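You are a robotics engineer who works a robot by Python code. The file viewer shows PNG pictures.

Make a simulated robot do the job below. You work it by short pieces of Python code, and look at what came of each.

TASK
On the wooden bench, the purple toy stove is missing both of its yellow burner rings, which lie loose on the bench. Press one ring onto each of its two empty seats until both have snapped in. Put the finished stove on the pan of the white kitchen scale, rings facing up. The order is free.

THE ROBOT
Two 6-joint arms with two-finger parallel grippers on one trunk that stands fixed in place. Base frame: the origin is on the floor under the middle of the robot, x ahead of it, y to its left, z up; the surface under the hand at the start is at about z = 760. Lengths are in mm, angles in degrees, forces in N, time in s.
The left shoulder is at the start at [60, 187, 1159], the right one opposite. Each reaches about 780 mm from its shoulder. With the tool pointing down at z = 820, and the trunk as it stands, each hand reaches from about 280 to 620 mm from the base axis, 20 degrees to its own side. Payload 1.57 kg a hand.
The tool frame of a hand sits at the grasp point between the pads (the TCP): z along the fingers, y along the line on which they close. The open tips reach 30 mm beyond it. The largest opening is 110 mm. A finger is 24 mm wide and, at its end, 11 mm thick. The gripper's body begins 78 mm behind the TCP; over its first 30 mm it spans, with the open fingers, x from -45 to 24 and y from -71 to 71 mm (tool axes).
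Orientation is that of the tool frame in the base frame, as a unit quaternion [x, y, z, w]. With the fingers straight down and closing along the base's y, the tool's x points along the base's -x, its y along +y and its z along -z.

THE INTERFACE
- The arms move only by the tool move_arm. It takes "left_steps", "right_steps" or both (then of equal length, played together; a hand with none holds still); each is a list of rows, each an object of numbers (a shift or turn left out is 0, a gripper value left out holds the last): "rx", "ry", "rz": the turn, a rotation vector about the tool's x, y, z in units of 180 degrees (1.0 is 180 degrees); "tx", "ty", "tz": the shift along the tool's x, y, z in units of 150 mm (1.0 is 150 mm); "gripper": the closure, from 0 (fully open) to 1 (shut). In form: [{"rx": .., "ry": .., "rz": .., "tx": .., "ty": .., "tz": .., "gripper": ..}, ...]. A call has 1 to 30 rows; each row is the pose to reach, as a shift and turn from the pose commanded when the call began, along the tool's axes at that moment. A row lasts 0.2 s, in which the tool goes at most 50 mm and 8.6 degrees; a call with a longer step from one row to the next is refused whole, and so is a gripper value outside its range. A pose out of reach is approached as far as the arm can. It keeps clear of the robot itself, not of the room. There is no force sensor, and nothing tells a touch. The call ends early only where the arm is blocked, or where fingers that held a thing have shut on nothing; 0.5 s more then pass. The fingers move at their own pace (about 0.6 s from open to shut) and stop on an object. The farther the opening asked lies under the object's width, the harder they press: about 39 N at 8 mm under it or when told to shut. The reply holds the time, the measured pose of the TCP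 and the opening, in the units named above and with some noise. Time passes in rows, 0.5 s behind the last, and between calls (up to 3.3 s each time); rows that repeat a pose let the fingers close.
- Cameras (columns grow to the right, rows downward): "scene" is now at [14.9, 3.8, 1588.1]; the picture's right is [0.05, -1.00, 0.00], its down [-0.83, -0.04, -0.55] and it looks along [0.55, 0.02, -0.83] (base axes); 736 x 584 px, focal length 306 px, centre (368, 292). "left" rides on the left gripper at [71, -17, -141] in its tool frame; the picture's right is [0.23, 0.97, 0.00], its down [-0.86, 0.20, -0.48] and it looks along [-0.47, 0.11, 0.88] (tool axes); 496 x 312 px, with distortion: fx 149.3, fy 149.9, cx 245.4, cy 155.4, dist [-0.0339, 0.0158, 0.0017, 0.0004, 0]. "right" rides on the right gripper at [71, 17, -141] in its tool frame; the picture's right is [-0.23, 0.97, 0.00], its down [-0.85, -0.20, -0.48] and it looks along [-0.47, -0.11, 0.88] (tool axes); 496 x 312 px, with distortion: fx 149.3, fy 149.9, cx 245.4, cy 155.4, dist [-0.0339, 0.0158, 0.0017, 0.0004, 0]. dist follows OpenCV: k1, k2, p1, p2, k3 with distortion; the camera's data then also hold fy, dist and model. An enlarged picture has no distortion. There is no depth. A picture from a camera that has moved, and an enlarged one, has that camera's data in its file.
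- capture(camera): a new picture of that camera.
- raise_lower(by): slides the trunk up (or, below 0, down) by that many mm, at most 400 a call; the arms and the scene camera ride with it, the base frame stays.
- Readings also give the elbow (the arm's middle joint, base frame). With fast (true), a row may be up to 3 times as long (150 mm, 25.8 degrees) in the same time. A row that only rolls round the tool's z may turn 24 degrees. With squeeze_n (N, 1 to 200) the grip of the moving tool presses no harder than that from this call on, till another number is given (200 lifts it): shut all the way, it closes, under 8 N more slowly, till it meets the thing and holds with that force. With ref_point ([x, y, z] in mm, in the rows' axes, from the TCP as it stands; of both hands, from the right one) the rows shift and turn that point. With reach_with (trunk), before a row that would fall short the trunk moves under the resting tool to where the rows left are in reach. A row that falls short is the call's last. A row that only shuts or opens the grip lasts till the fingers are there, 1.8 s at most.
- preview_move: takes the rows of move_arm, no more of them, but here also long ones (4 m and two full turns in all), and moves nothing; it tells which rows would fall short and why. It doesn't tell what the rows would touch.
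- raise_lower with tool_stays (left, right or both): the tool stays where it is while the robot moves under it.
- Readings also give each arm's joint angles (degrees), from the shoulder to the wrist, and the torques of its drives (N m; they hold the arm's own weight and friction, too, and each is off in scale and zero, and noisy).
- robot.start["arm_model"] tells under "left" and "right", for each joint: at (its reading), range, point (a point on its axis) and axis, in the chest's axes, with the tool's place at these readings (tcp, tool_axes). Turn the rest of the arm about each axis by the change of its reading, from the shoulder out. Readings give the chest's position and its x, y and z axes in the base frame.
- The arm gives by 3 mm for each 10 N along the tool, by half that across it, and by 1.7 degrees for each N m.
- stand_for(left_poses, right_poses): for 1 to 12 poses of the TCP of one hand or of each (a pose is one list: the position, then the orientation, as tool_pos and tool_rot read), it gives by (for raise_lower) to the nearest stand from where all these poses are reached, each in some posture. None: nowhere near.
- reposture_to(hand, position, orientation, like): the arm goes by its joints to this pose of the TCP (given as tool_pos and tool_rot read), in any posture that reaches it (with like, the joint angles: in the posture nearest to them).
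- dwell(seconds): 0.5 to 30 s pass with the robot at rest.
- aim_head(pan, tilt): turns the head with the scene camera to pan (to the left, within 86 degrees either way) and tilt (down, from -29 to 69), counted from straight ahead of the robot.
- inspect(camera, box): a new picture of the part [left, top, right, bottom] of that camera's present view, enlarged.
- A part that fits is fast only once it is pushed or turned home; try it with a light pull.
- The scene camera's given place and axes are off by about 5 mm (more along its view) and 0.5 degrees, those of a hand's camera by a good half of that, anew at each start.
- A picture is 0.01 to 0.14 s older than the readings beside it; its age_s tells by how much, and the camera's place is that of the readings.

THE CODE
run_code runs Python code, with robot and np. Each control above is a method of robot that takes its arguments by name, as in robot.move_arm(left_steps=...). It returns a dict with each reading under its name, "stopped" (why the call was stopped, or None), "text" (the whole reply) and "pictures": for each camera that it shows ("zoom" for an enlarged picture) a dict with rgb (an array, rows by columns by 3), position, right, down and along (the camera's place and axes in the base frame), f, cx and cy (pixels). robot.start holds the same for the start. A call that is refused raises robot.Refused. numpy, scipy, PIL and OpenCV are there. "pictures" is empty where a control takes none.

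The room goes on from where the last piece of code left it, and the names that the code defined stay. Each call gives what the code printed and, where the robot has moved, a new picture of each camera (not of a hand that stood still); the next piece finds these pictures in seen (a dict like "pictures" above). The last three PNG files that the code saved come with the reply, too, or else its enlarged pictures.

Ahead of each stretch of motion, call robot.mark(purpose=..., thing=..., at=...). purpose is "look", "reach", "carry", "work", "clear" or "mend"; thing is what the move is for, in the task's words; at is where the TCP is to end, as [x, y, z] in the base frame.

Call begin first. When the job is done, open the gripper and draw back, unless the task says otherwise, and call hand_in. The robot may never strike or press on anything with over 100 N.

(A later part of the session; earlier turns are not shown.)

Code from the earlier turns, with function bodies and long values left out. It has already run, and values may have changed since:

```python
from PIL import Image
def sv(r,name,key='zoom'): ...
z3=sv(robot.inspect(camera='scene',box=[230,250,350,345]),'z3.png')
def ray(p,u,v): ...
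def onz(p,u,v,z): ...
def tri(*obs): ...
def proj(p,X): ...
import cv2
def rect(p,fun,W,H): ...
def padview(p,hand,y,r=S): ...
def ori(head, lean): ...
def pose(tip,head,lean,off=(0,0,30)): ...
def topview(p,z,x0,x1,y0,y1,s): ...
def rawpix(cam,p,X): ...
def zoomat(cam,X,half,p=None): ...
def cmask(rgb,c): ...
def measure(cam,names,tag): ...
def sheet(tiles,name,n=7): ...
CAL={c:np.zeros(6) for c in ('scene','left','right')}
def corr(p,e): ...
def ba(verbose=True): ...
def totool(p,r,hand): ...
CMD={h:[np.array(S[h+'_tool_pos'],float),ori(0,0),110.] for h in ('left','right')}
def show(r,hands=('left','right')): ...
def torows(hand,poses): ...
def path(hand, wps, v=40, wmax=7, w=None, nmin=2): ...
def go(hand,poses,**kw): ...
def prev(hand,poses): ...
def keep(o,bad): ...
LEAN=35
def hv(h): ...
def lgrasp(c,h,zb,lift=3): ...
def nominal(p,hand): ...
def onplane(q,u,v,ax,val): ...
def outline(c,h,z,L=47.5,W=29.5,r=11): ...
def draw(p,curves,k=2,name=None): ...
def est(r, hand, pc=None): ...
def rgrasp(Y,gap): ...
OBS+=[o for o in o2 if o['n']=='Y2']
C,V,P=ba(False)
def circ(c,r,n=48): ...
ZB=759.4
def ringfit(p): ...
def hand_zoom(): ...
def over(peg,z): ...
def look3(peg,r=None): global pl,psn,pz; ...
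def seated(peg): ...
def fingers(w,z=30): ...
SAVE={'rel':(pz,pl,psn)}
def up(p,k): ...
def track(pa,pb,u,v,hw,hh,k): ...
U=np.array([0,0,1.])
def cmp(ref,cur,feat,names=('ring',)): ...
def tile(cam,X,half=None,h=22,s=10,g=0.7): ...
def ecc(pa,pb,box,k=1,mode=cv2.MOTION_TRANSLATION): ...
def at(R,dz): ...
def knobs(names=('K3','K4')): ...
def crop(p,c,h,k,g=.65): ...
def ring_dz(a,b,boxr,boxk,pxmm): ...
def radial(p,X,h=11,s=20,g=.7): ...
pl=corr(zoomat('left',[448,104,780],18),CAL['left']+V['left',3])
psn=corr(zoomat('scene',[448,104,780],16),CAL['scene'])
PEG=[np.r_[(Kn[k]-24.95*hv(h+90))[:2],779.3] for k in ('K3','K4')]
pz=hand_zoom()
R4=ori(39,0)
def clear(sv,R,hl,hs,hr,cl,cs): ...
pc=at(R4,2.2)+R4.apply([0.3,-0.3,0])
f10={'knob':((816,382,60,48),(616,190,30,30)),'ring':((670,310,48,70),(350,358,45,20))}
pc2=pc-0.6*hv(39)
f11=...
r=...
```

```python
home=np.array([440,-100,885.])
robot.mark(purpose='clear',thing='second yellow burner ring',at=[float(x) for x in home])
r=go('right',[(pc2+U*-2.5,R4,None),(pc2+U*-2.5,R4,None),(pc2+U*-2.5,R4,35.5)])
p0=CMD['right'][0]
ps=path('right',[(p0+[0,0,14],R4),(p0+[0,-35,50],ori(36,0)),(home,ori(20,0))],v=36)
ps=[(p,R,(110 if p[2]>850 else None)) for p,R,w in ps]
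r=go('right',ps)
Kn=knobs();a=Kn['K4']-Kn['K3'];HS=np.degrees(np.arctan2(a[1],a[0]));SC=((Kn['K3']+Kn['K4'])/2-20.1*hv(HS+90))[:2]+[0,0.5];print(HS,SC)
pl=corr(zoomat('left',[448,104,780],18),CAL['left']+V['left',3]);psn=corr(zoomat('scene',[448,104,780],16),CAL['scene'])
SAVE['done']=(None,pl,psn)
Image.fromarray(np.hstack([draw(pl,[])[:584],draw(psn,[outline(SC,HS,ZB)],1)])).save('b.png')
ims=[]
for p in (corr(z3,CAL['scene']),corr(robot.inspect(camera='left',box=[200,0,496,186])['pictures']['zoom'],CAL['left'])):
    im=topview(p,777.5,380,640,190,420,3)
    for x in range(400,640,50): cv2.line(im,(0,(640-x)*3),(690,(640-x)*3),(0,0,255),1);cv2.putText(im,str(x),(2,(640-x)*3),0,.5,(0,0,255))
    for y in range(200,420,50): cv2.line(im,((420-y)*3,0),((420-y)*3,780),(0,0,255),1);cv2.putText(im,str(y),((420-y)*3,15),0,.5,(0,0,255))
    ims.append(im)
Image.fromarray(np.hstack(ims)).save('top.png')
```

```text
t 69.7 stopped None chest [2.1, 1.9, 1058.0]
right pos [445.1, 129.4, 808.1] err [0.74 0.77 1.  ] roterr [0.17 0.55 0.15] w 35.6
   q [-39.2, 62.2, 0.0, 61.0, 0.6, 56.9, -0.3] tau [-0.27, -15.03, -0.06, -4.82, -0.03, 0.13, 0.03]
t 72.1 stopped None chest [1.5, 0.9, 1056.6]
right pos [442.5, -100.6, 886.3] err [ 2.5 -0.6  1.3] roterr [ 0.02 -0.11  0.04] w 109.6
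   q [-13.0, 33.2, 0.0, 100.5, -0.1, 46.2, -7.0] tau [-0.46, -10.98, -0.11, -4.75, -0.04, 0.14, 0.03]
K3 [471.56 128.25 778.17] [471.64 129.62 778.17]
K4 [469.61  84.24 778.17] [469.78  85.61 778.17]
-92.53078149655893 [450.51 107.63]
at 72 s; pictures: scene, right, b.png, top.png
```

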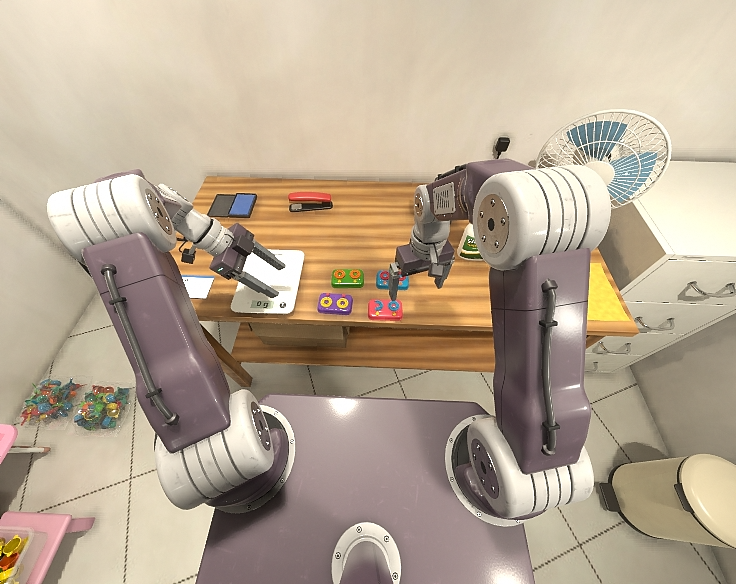

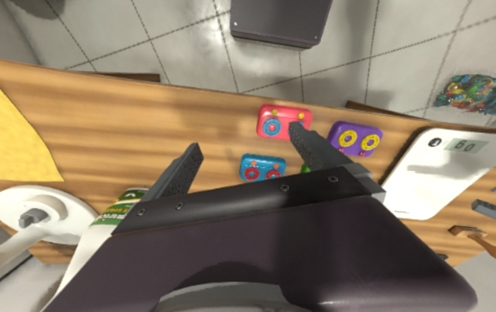

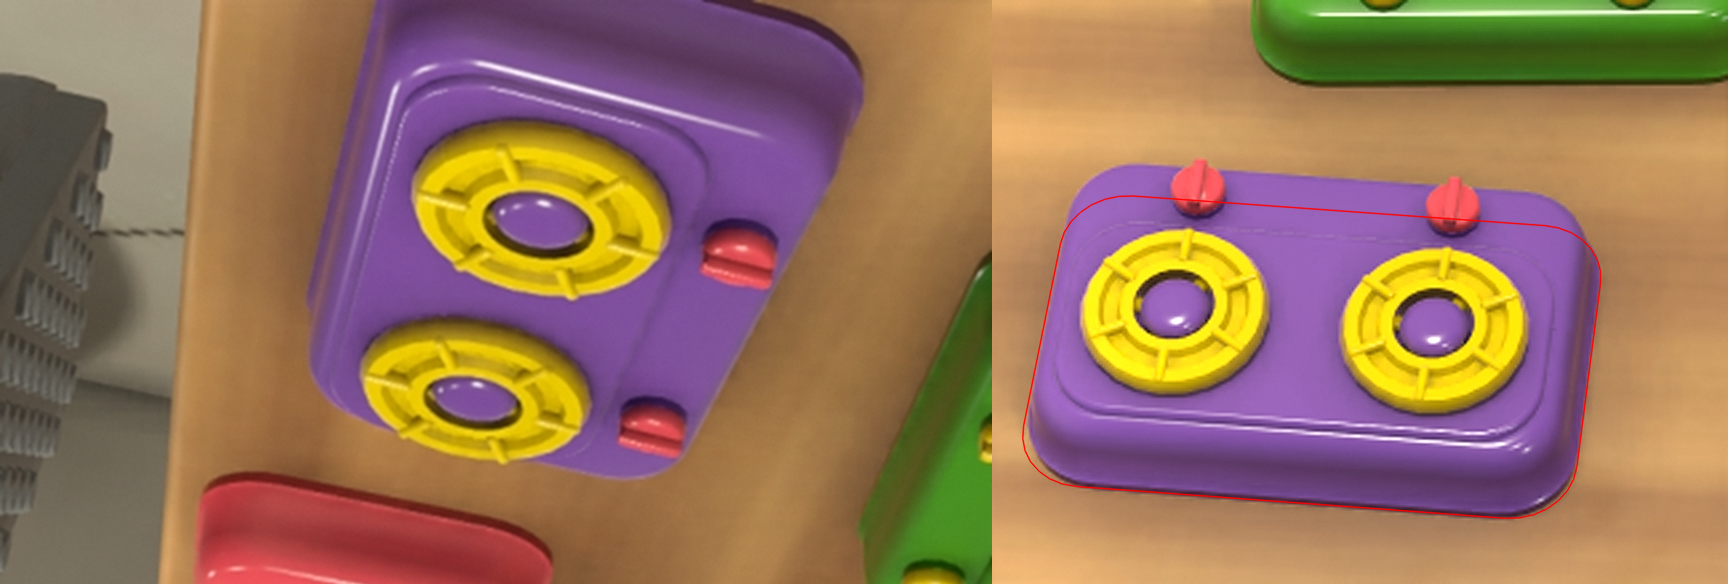

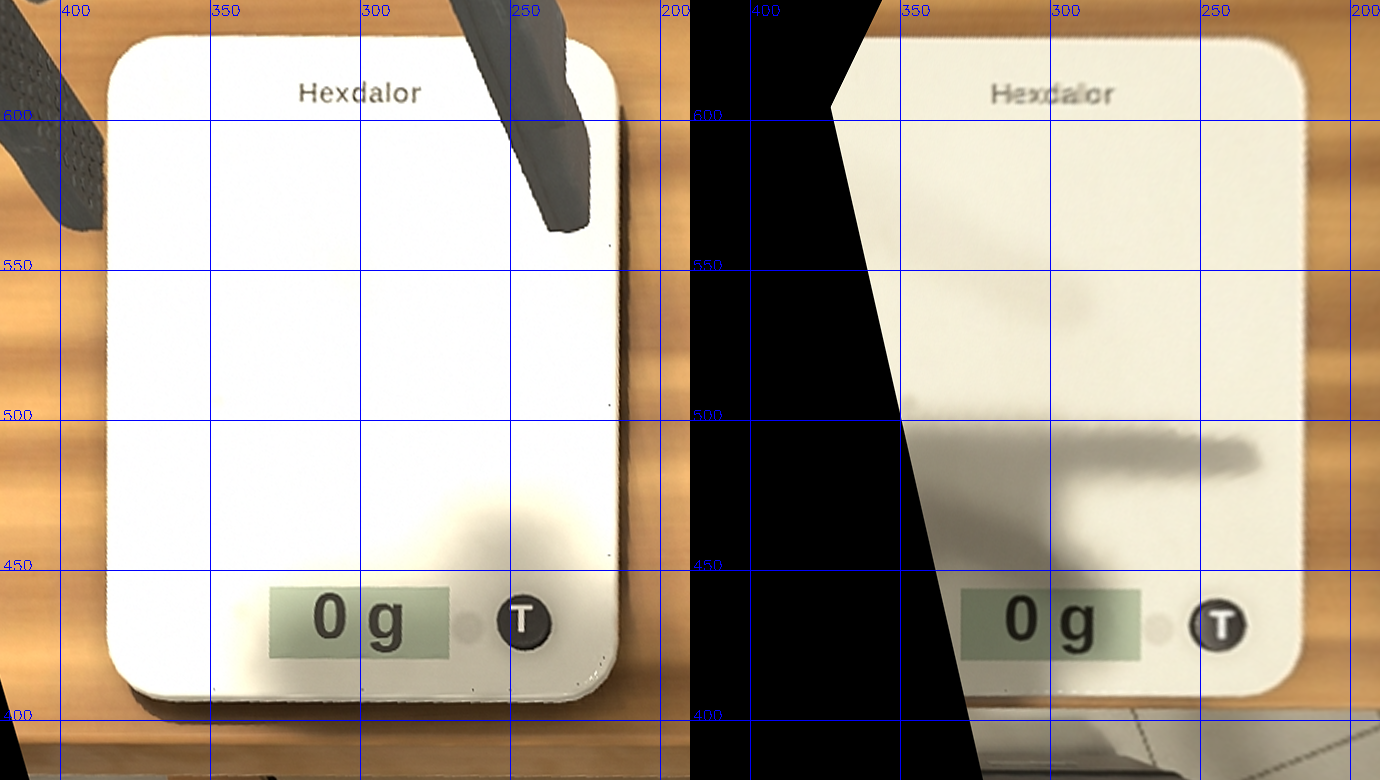

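```python
pg,Rg=lgrasp(SC-[0,0.5],HS,759.2,1.3)
robot.mark(purpose='reach',thing='finished purple stove',at=[float(x) for x in pg])
ps=path('left',[(pg+[1,25,34],Rg),(pg,Rg)],v=30)+[(pg,Rg,None),(pg,Rg,0)]
r=go('left',ps,squeeze_n=22)
PG,RG=est(r,'left');print(pg,PG)
pz=zoomat('left',[450,110,775],45);draw(pz,[],name='a.png');LG=pz
pz2=zoomat('scene',[450,107,775],25);draw(corr(pz2,CAL['scene']),[outline(SC,HS,ZB)],1,name='b.png');
```

```text
t 75.5 stopped None chest [1.7, 0.5, 1056.6]
left pos [448.2, 117.1, 793.6] err [-2.77 -0.4   1.64] roterr [-0.25  0.02 -0.11] w 57.8
   q [10.0, 54.1, 0.0, 97.5, 48.5, 48.8, -142.1] tau [0.03, -13.9, 0.86, -1.9, 0.33, 0.6, -0.07]
[450.97 117.5  791.96] [449.23 116.28 793.81]
at 76 s; pictures: scene, left, a.png, b.png
```

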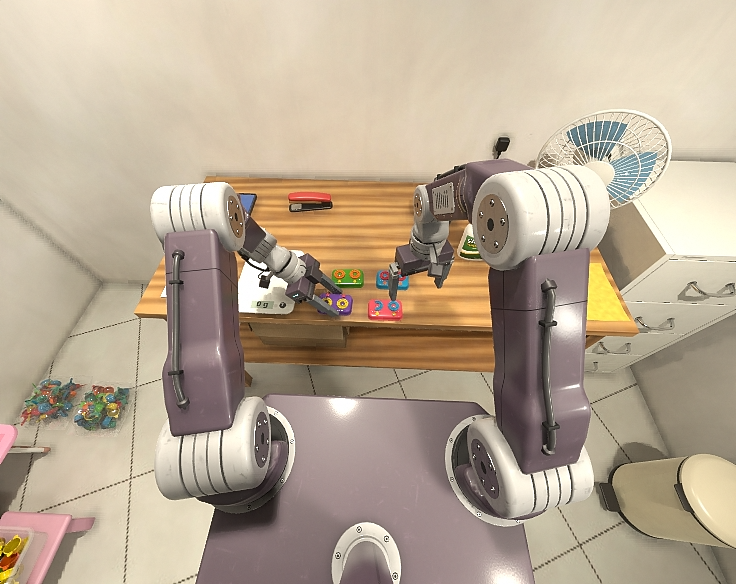

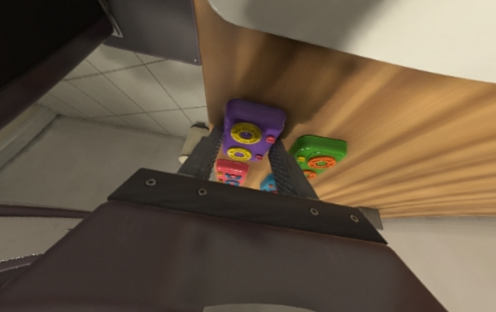

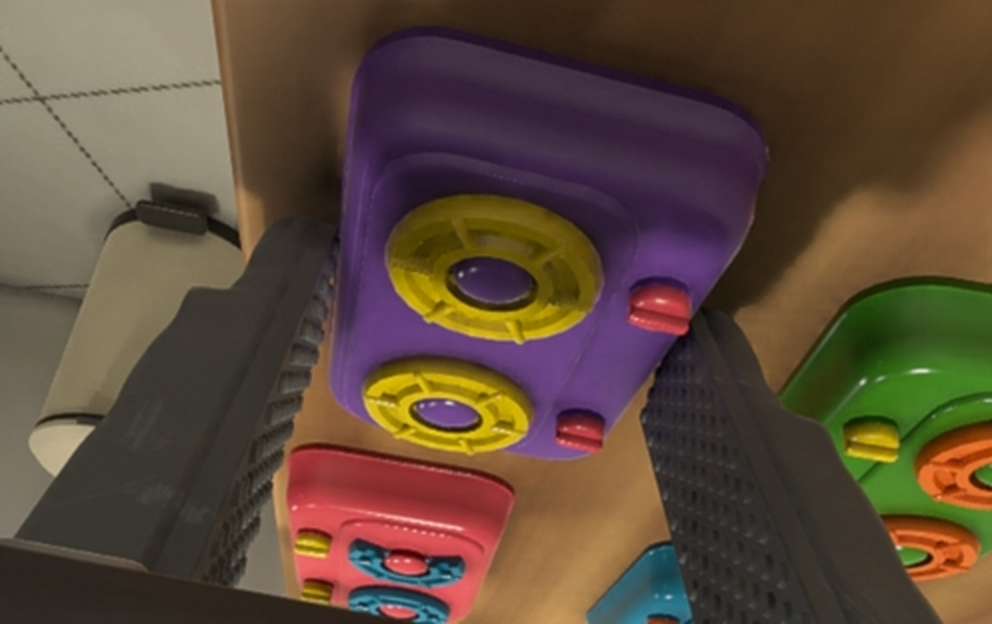

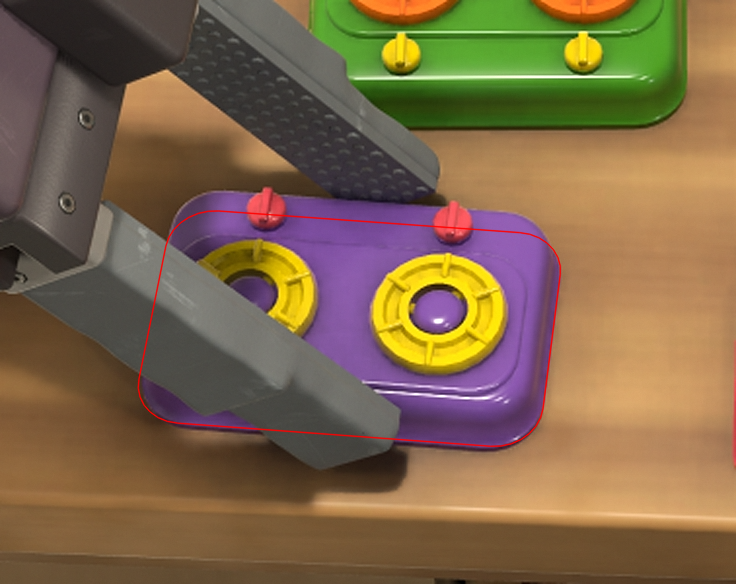

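```python
pf,Rf=lgrasp([531,300],-65,778,2.8)
robot.mark(purpose='carry',thing='finished purple stove',at=[float(x) for x in pf])
p0=CMD['left'][0]
ps=path('left',[(p0+[0,8,32],ori(-92,LEAN)),(np.array([485,210,848]),ori(-79,LEAN)),(pf+[-4,-10,24],ori(-66,LEAN)),(pf+[0,0,6],Rf)],v=30)
prev('left',ps+[(pf,Rf,None),(pf-40*hv(-65)+U*110,Rf,None)])
r=go('left',ps)
print(pf,est(r,'left')[0])
pz=zoomat('left',[530,302,800],45);draw(pz,[],name='a.png');
pz2=zoomat('scene',[500,300,778],42);draw(pz2,[],1,name='b.png');
```

```text
13 every row is in reach
t 78.8 stopped None chest [1.7, 1.1, 1056.6]
left pos [527.1, 307.3, 818.6] err [ 0.49 -2.11  0.34] roterr [-0.28 -0.05 -0.27] w 57.8
   q [31.3, 61.5, 0.0, 71.1, 41.6, 59.7, -122.2] tau [-0.61, -15.72, 0.77, -3.3, 0.48, 0.48, 0.0]
[526.61 309.41 812.26] [526.8  306.77 819.  ]
at 79 s; pictures: scene, left, a.png, b.png
```

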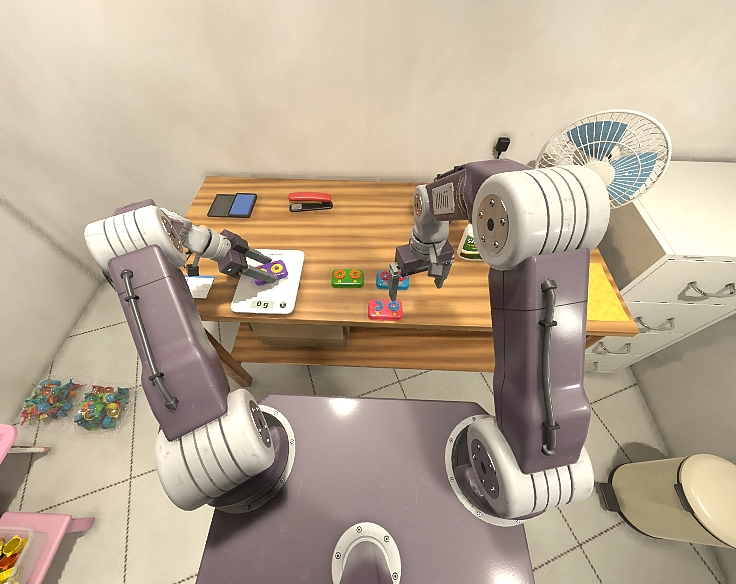

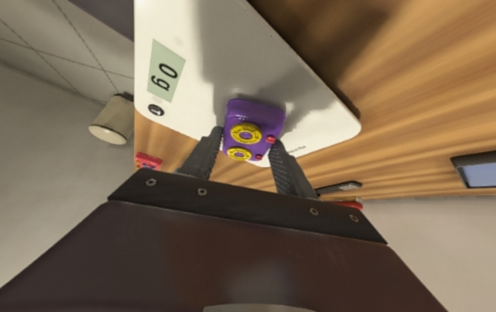

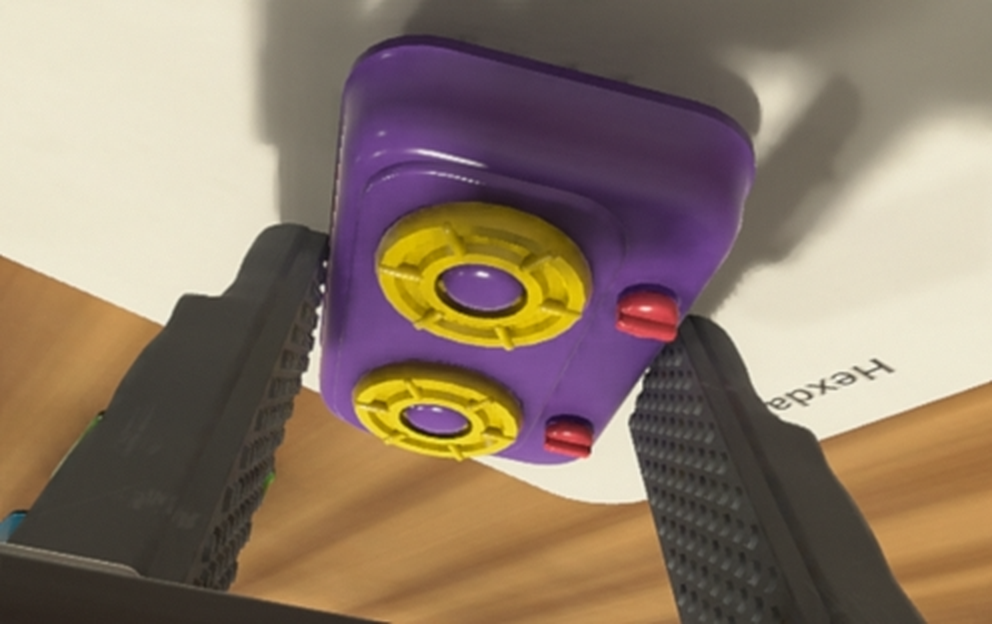

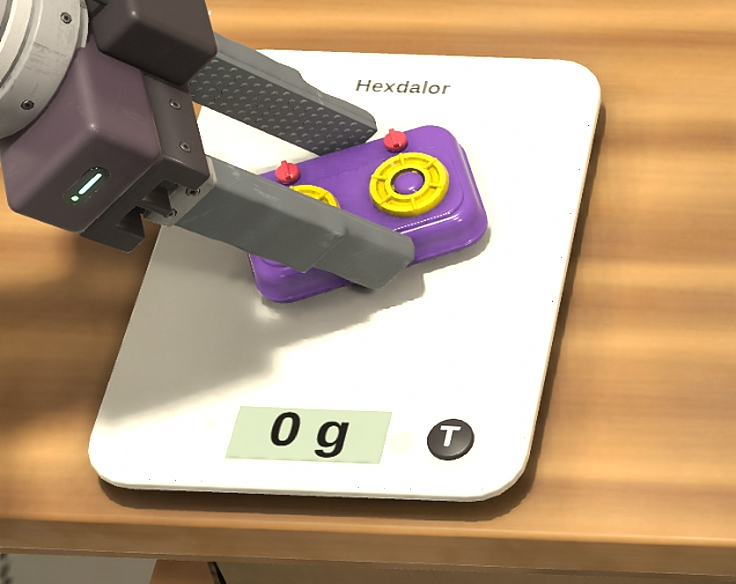

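```python
r=go('left',[(pf+U*2.5,Rf,None),(pf+U*-0.5,Rf,None)])
print(est(r,'left')[0])
pz2=zoomat('scene',[500,300,778],42);draw(pz2,[],1,name='b.png');
```

```text
t 79.6 stopped None chest [1.7, 1.1, 1056.6]
left pos [525.5, 307.7, 812.3] err [-1.11 -1.71  0.54] roterr [-0.28 -0.05 -0.27] w 57.8
   q [31.4, 62.6, 0.0, 70.7, 41.9, 59.3, -122.8] tau [-0.33, -15.53, 0.62, -3.46, 0.51, 0.4, -0.02]
[525.83 307.98 812.64]
at 80 s; pictures: scene, left, b.png
```

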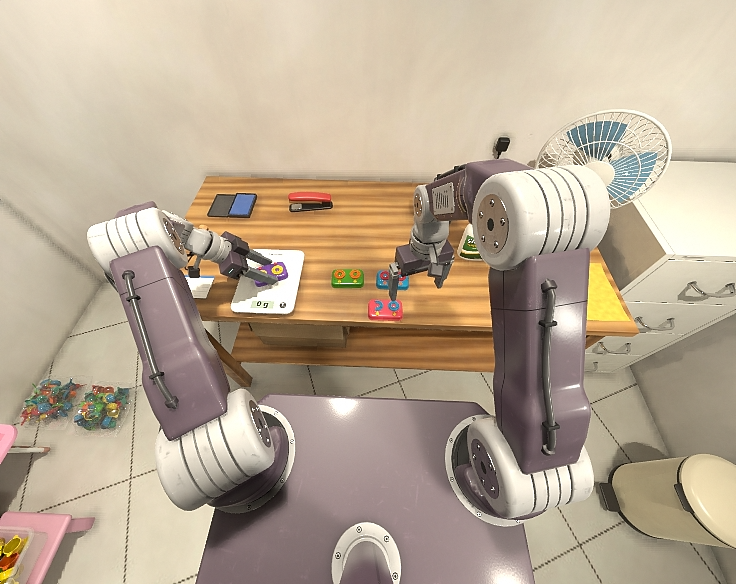

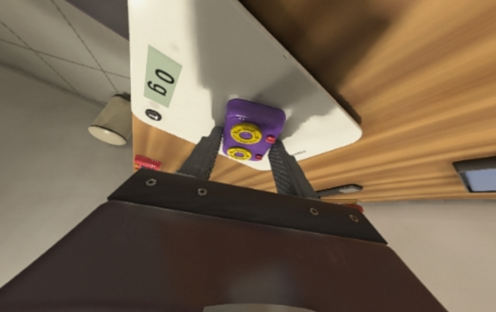

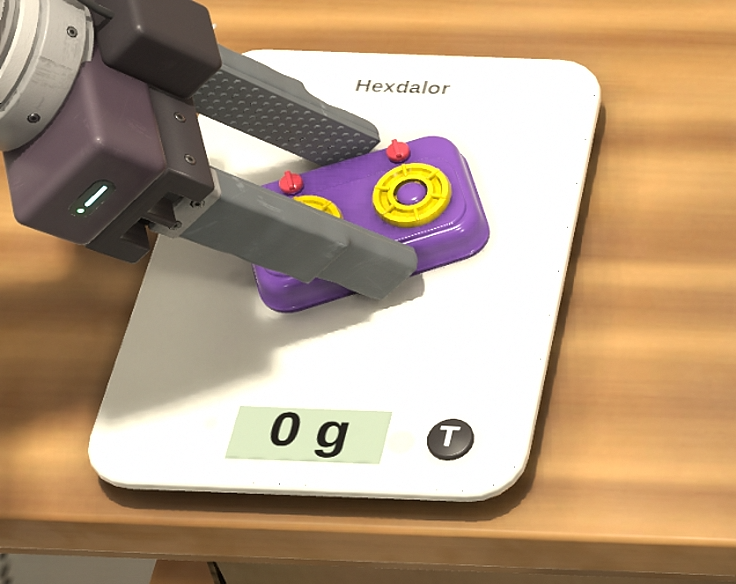

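```python
r=go('left',[(pf+U*-1.5,Rf,None)])
pz2=zoomat('scene',[500,300,778],42);draw(pz2,[],1,name='c.png');
back=pf-45*hv(-65)+U*115
robot.mark(purpose='clear',thing='finished purple stove',at=[float(x) for x in back])
ps=[(CMD['left'][0].copy(),Rf,78)]+[(p,R,(110 if p[2]>850 else None)) for p,R,w in path('left',[(back,Rf)],v=30)]
r=go('left',ps)
pz=zoomat('left',[530,299,790],28);draw(pz,[],name='a.png');
pz2=zoomat('scene',[500,300,778],42);draw(pz2,[],1,name='b.png');
```

```text
t 80.1 stopped None chest [1.6, 1.0, 1056.6]
left pos [526.0, 308.2, 811.2] err [-0.61 -1.21  0.44] roterr [-0.23  0.04 -0.29] w 57.8
   q [31.4, 62.7, 0.0, 70.6, 41.8, 59.3, -122.7] tau [-0.16, -14.03, 0.59, -3.29, 0.31, 0.51, -0.07]
t 82.3 stopped None chest [1.6, 1.2, 1056.6]
left pos [507.1, 348.7, 928.0] err [-0.5  -1.49  0.74] roterr [ 0.04  0.04 -0.19] w 110.1
   q [36.6, 51.1, 0.0, 65.7, 35.6, 74.6, -115.0] tau [-0.37, -15.35, 0.89, -3.73, 0.66, 0.33, -0.1]
at 82 s; pictures: scene, left, c.png, a.png, b.png
```

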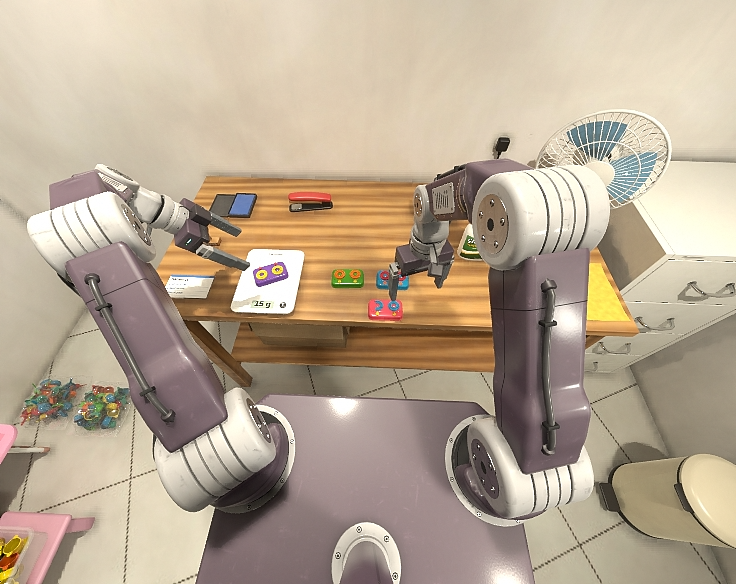

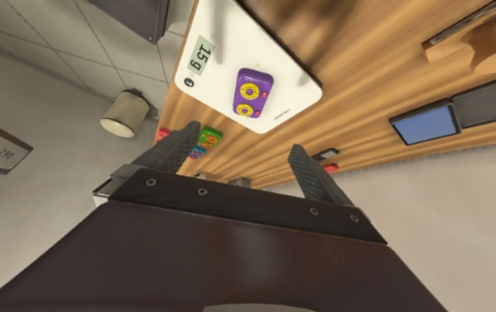

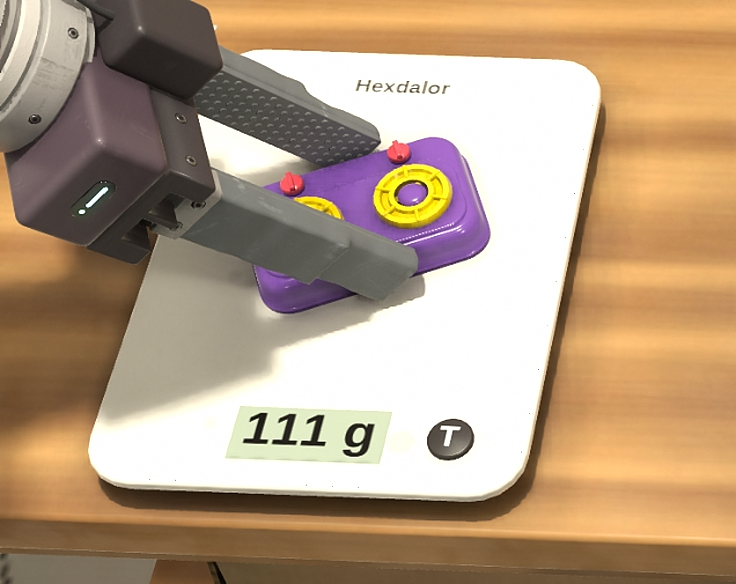

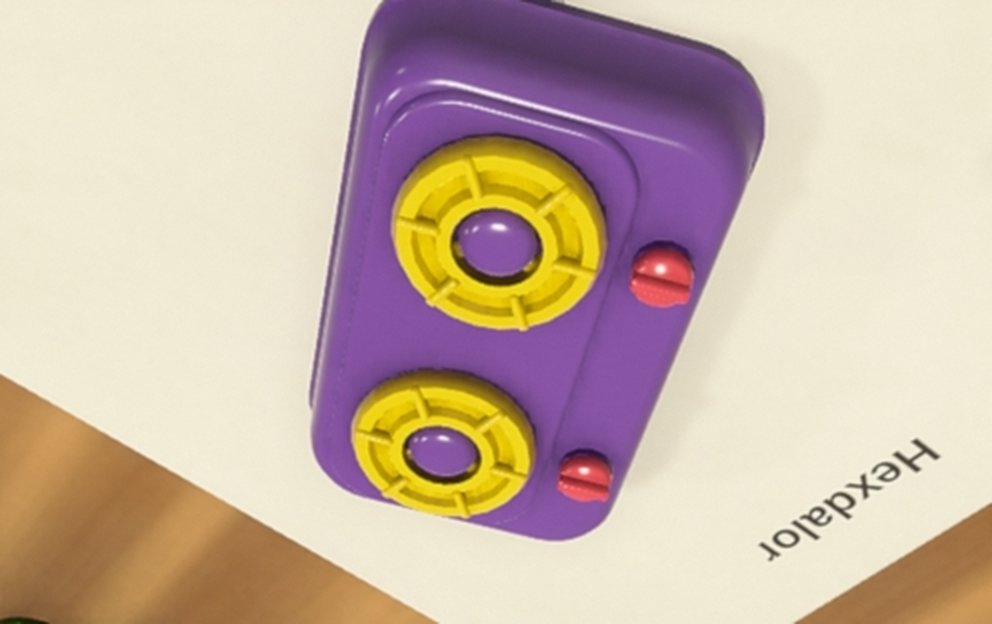

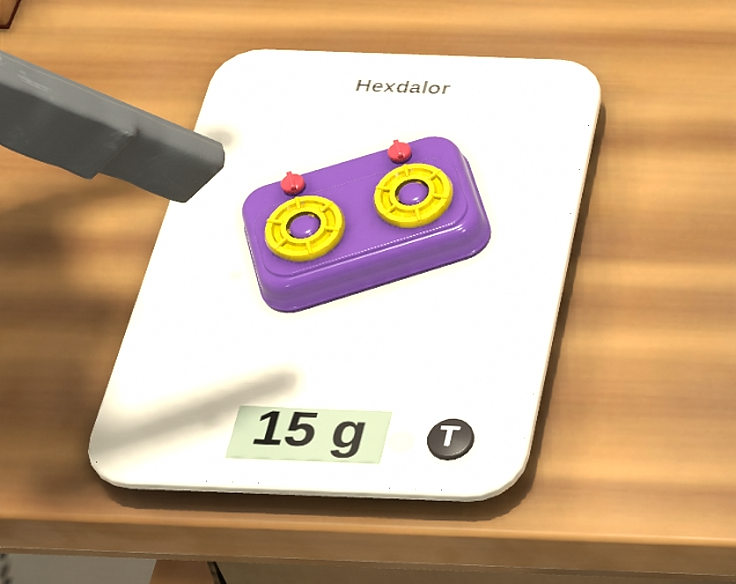

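```python
tl=[]
for s,c in (('rel',(524,342)),('after',(529,333)),('rel7',(521,350)),('a7',(524,338))):
    p=SAVE[s][1];tl.append(radial(p,onz(p,c[0]/2,c[1]/2,780.6),g=.55))
for s,c in (('rel',(484,287)),('after',(479,305.5)),('rel7',(470,262)),('a7',(479,277))):
    p=corr(SAVE[s][0],CAL['right']);tl.append(radial(p,onz(p,c[0]/2,c[1]/2,780.6),g=.55))
p=SAVE['done'][1]
tl.append(radial(p,onz(p,540/2,224/2,780.6)));tl.append(radial(p,onz(p,474/2,402/2,780.6)))
for k in (('O2','left',2),('R1','left',1)):
    o=[o for o in OBS if (o['n'],o['cam'],o['tag'])==k][0];tl.append(radial(corr(o['p'],CAL['left']+V['left',k[2]]),P[k[0]]+U*1.9))
sheet(tl,'sheet.png',4)
o1,t1=measure('scene',['O1','O2','kp1','kb1','T'],10)
for o in o1: print(o['n'],onz(corr(o['p'],CAL['scene']),*o['uv'],P[o['n']][2])-P[o['n']])
```

```text
O1 [-0.07  0.07  0.  ]
O2 [-0.06  0.09  0.  ]
kp1 [0.07 0.09 0.  ]
kb1 [ 0.01 -0.06  0.  ]
T [-0.1   0.16  0.  ]
at 82 s; pictures: sheet.png
```

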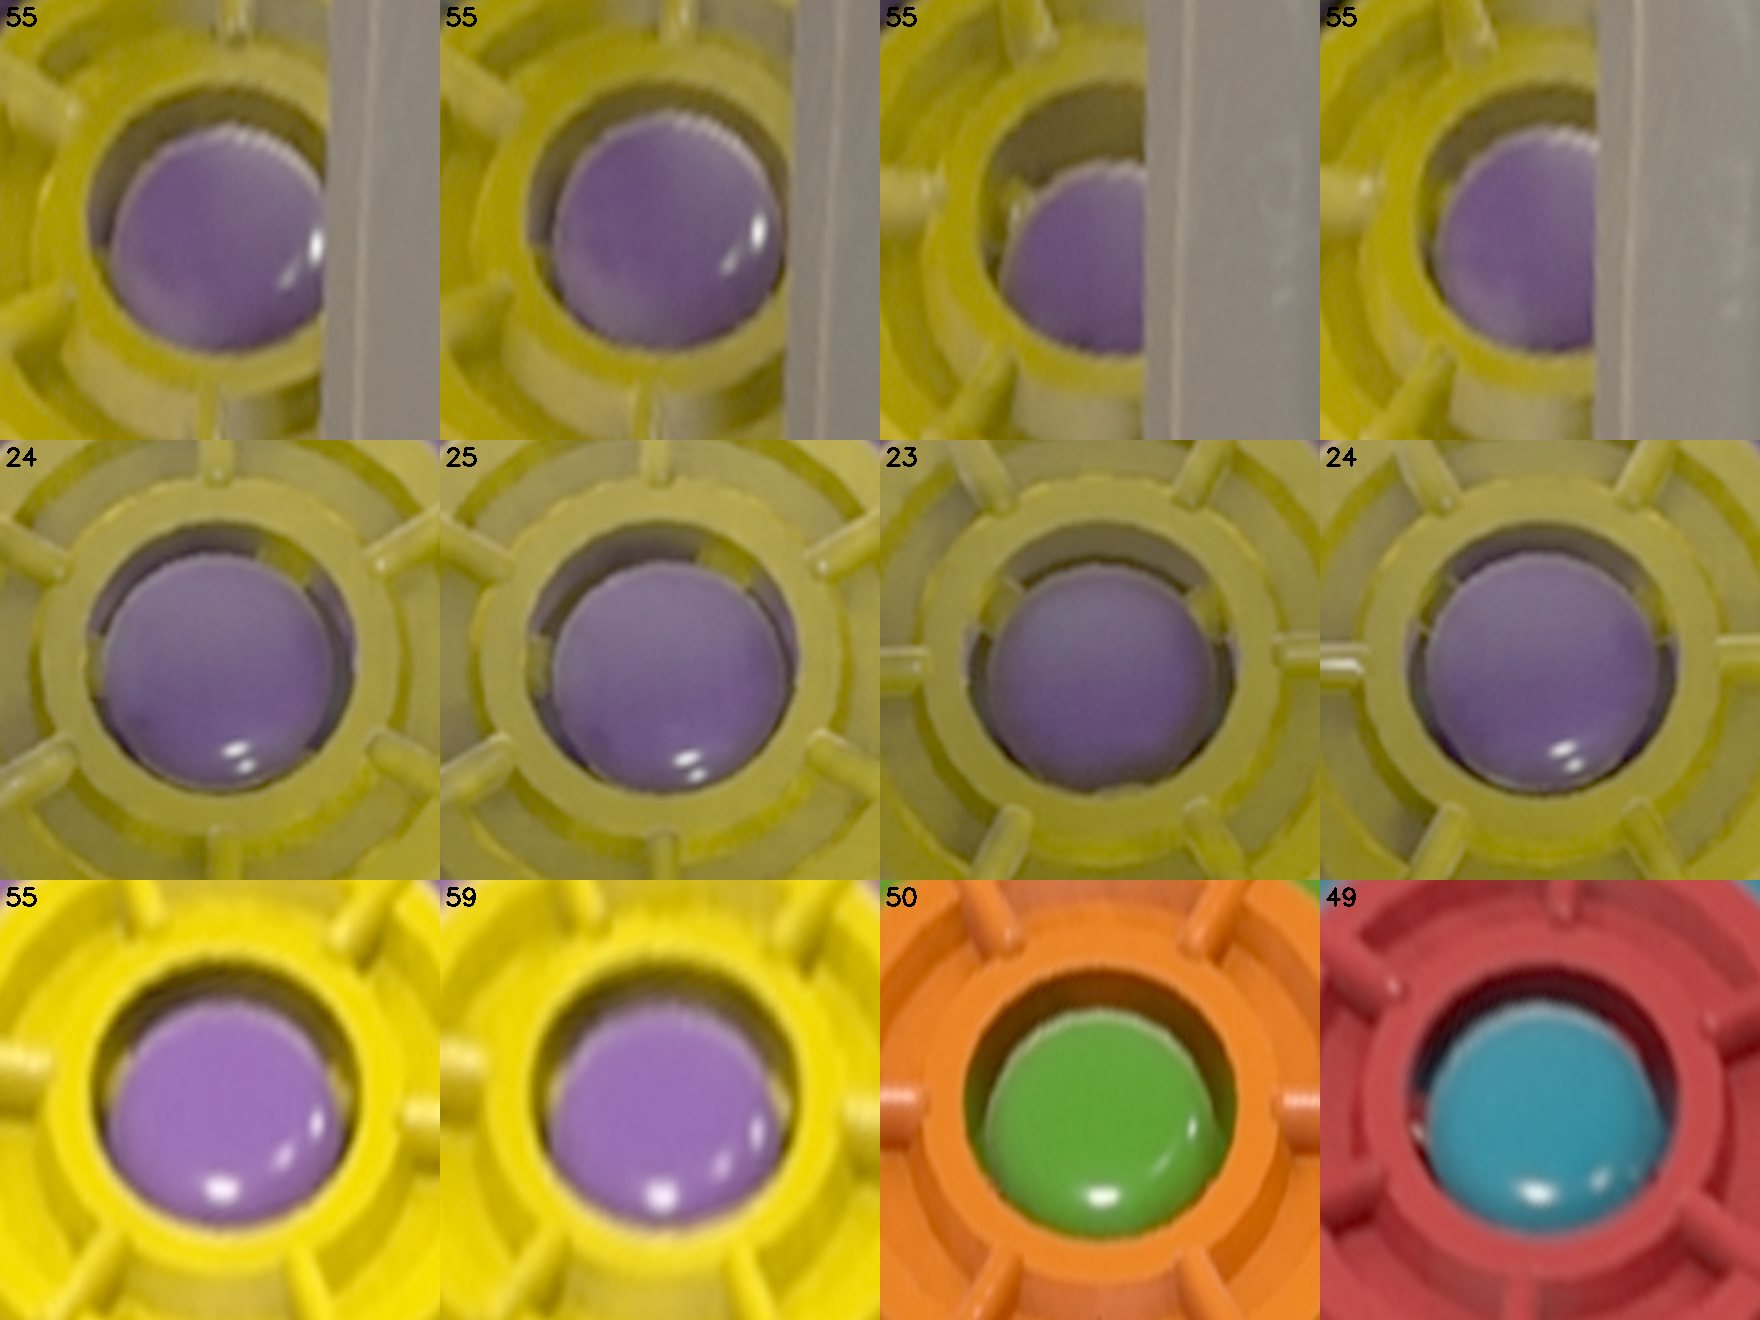

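Request:
hand_in()

```text
Handed in.
```

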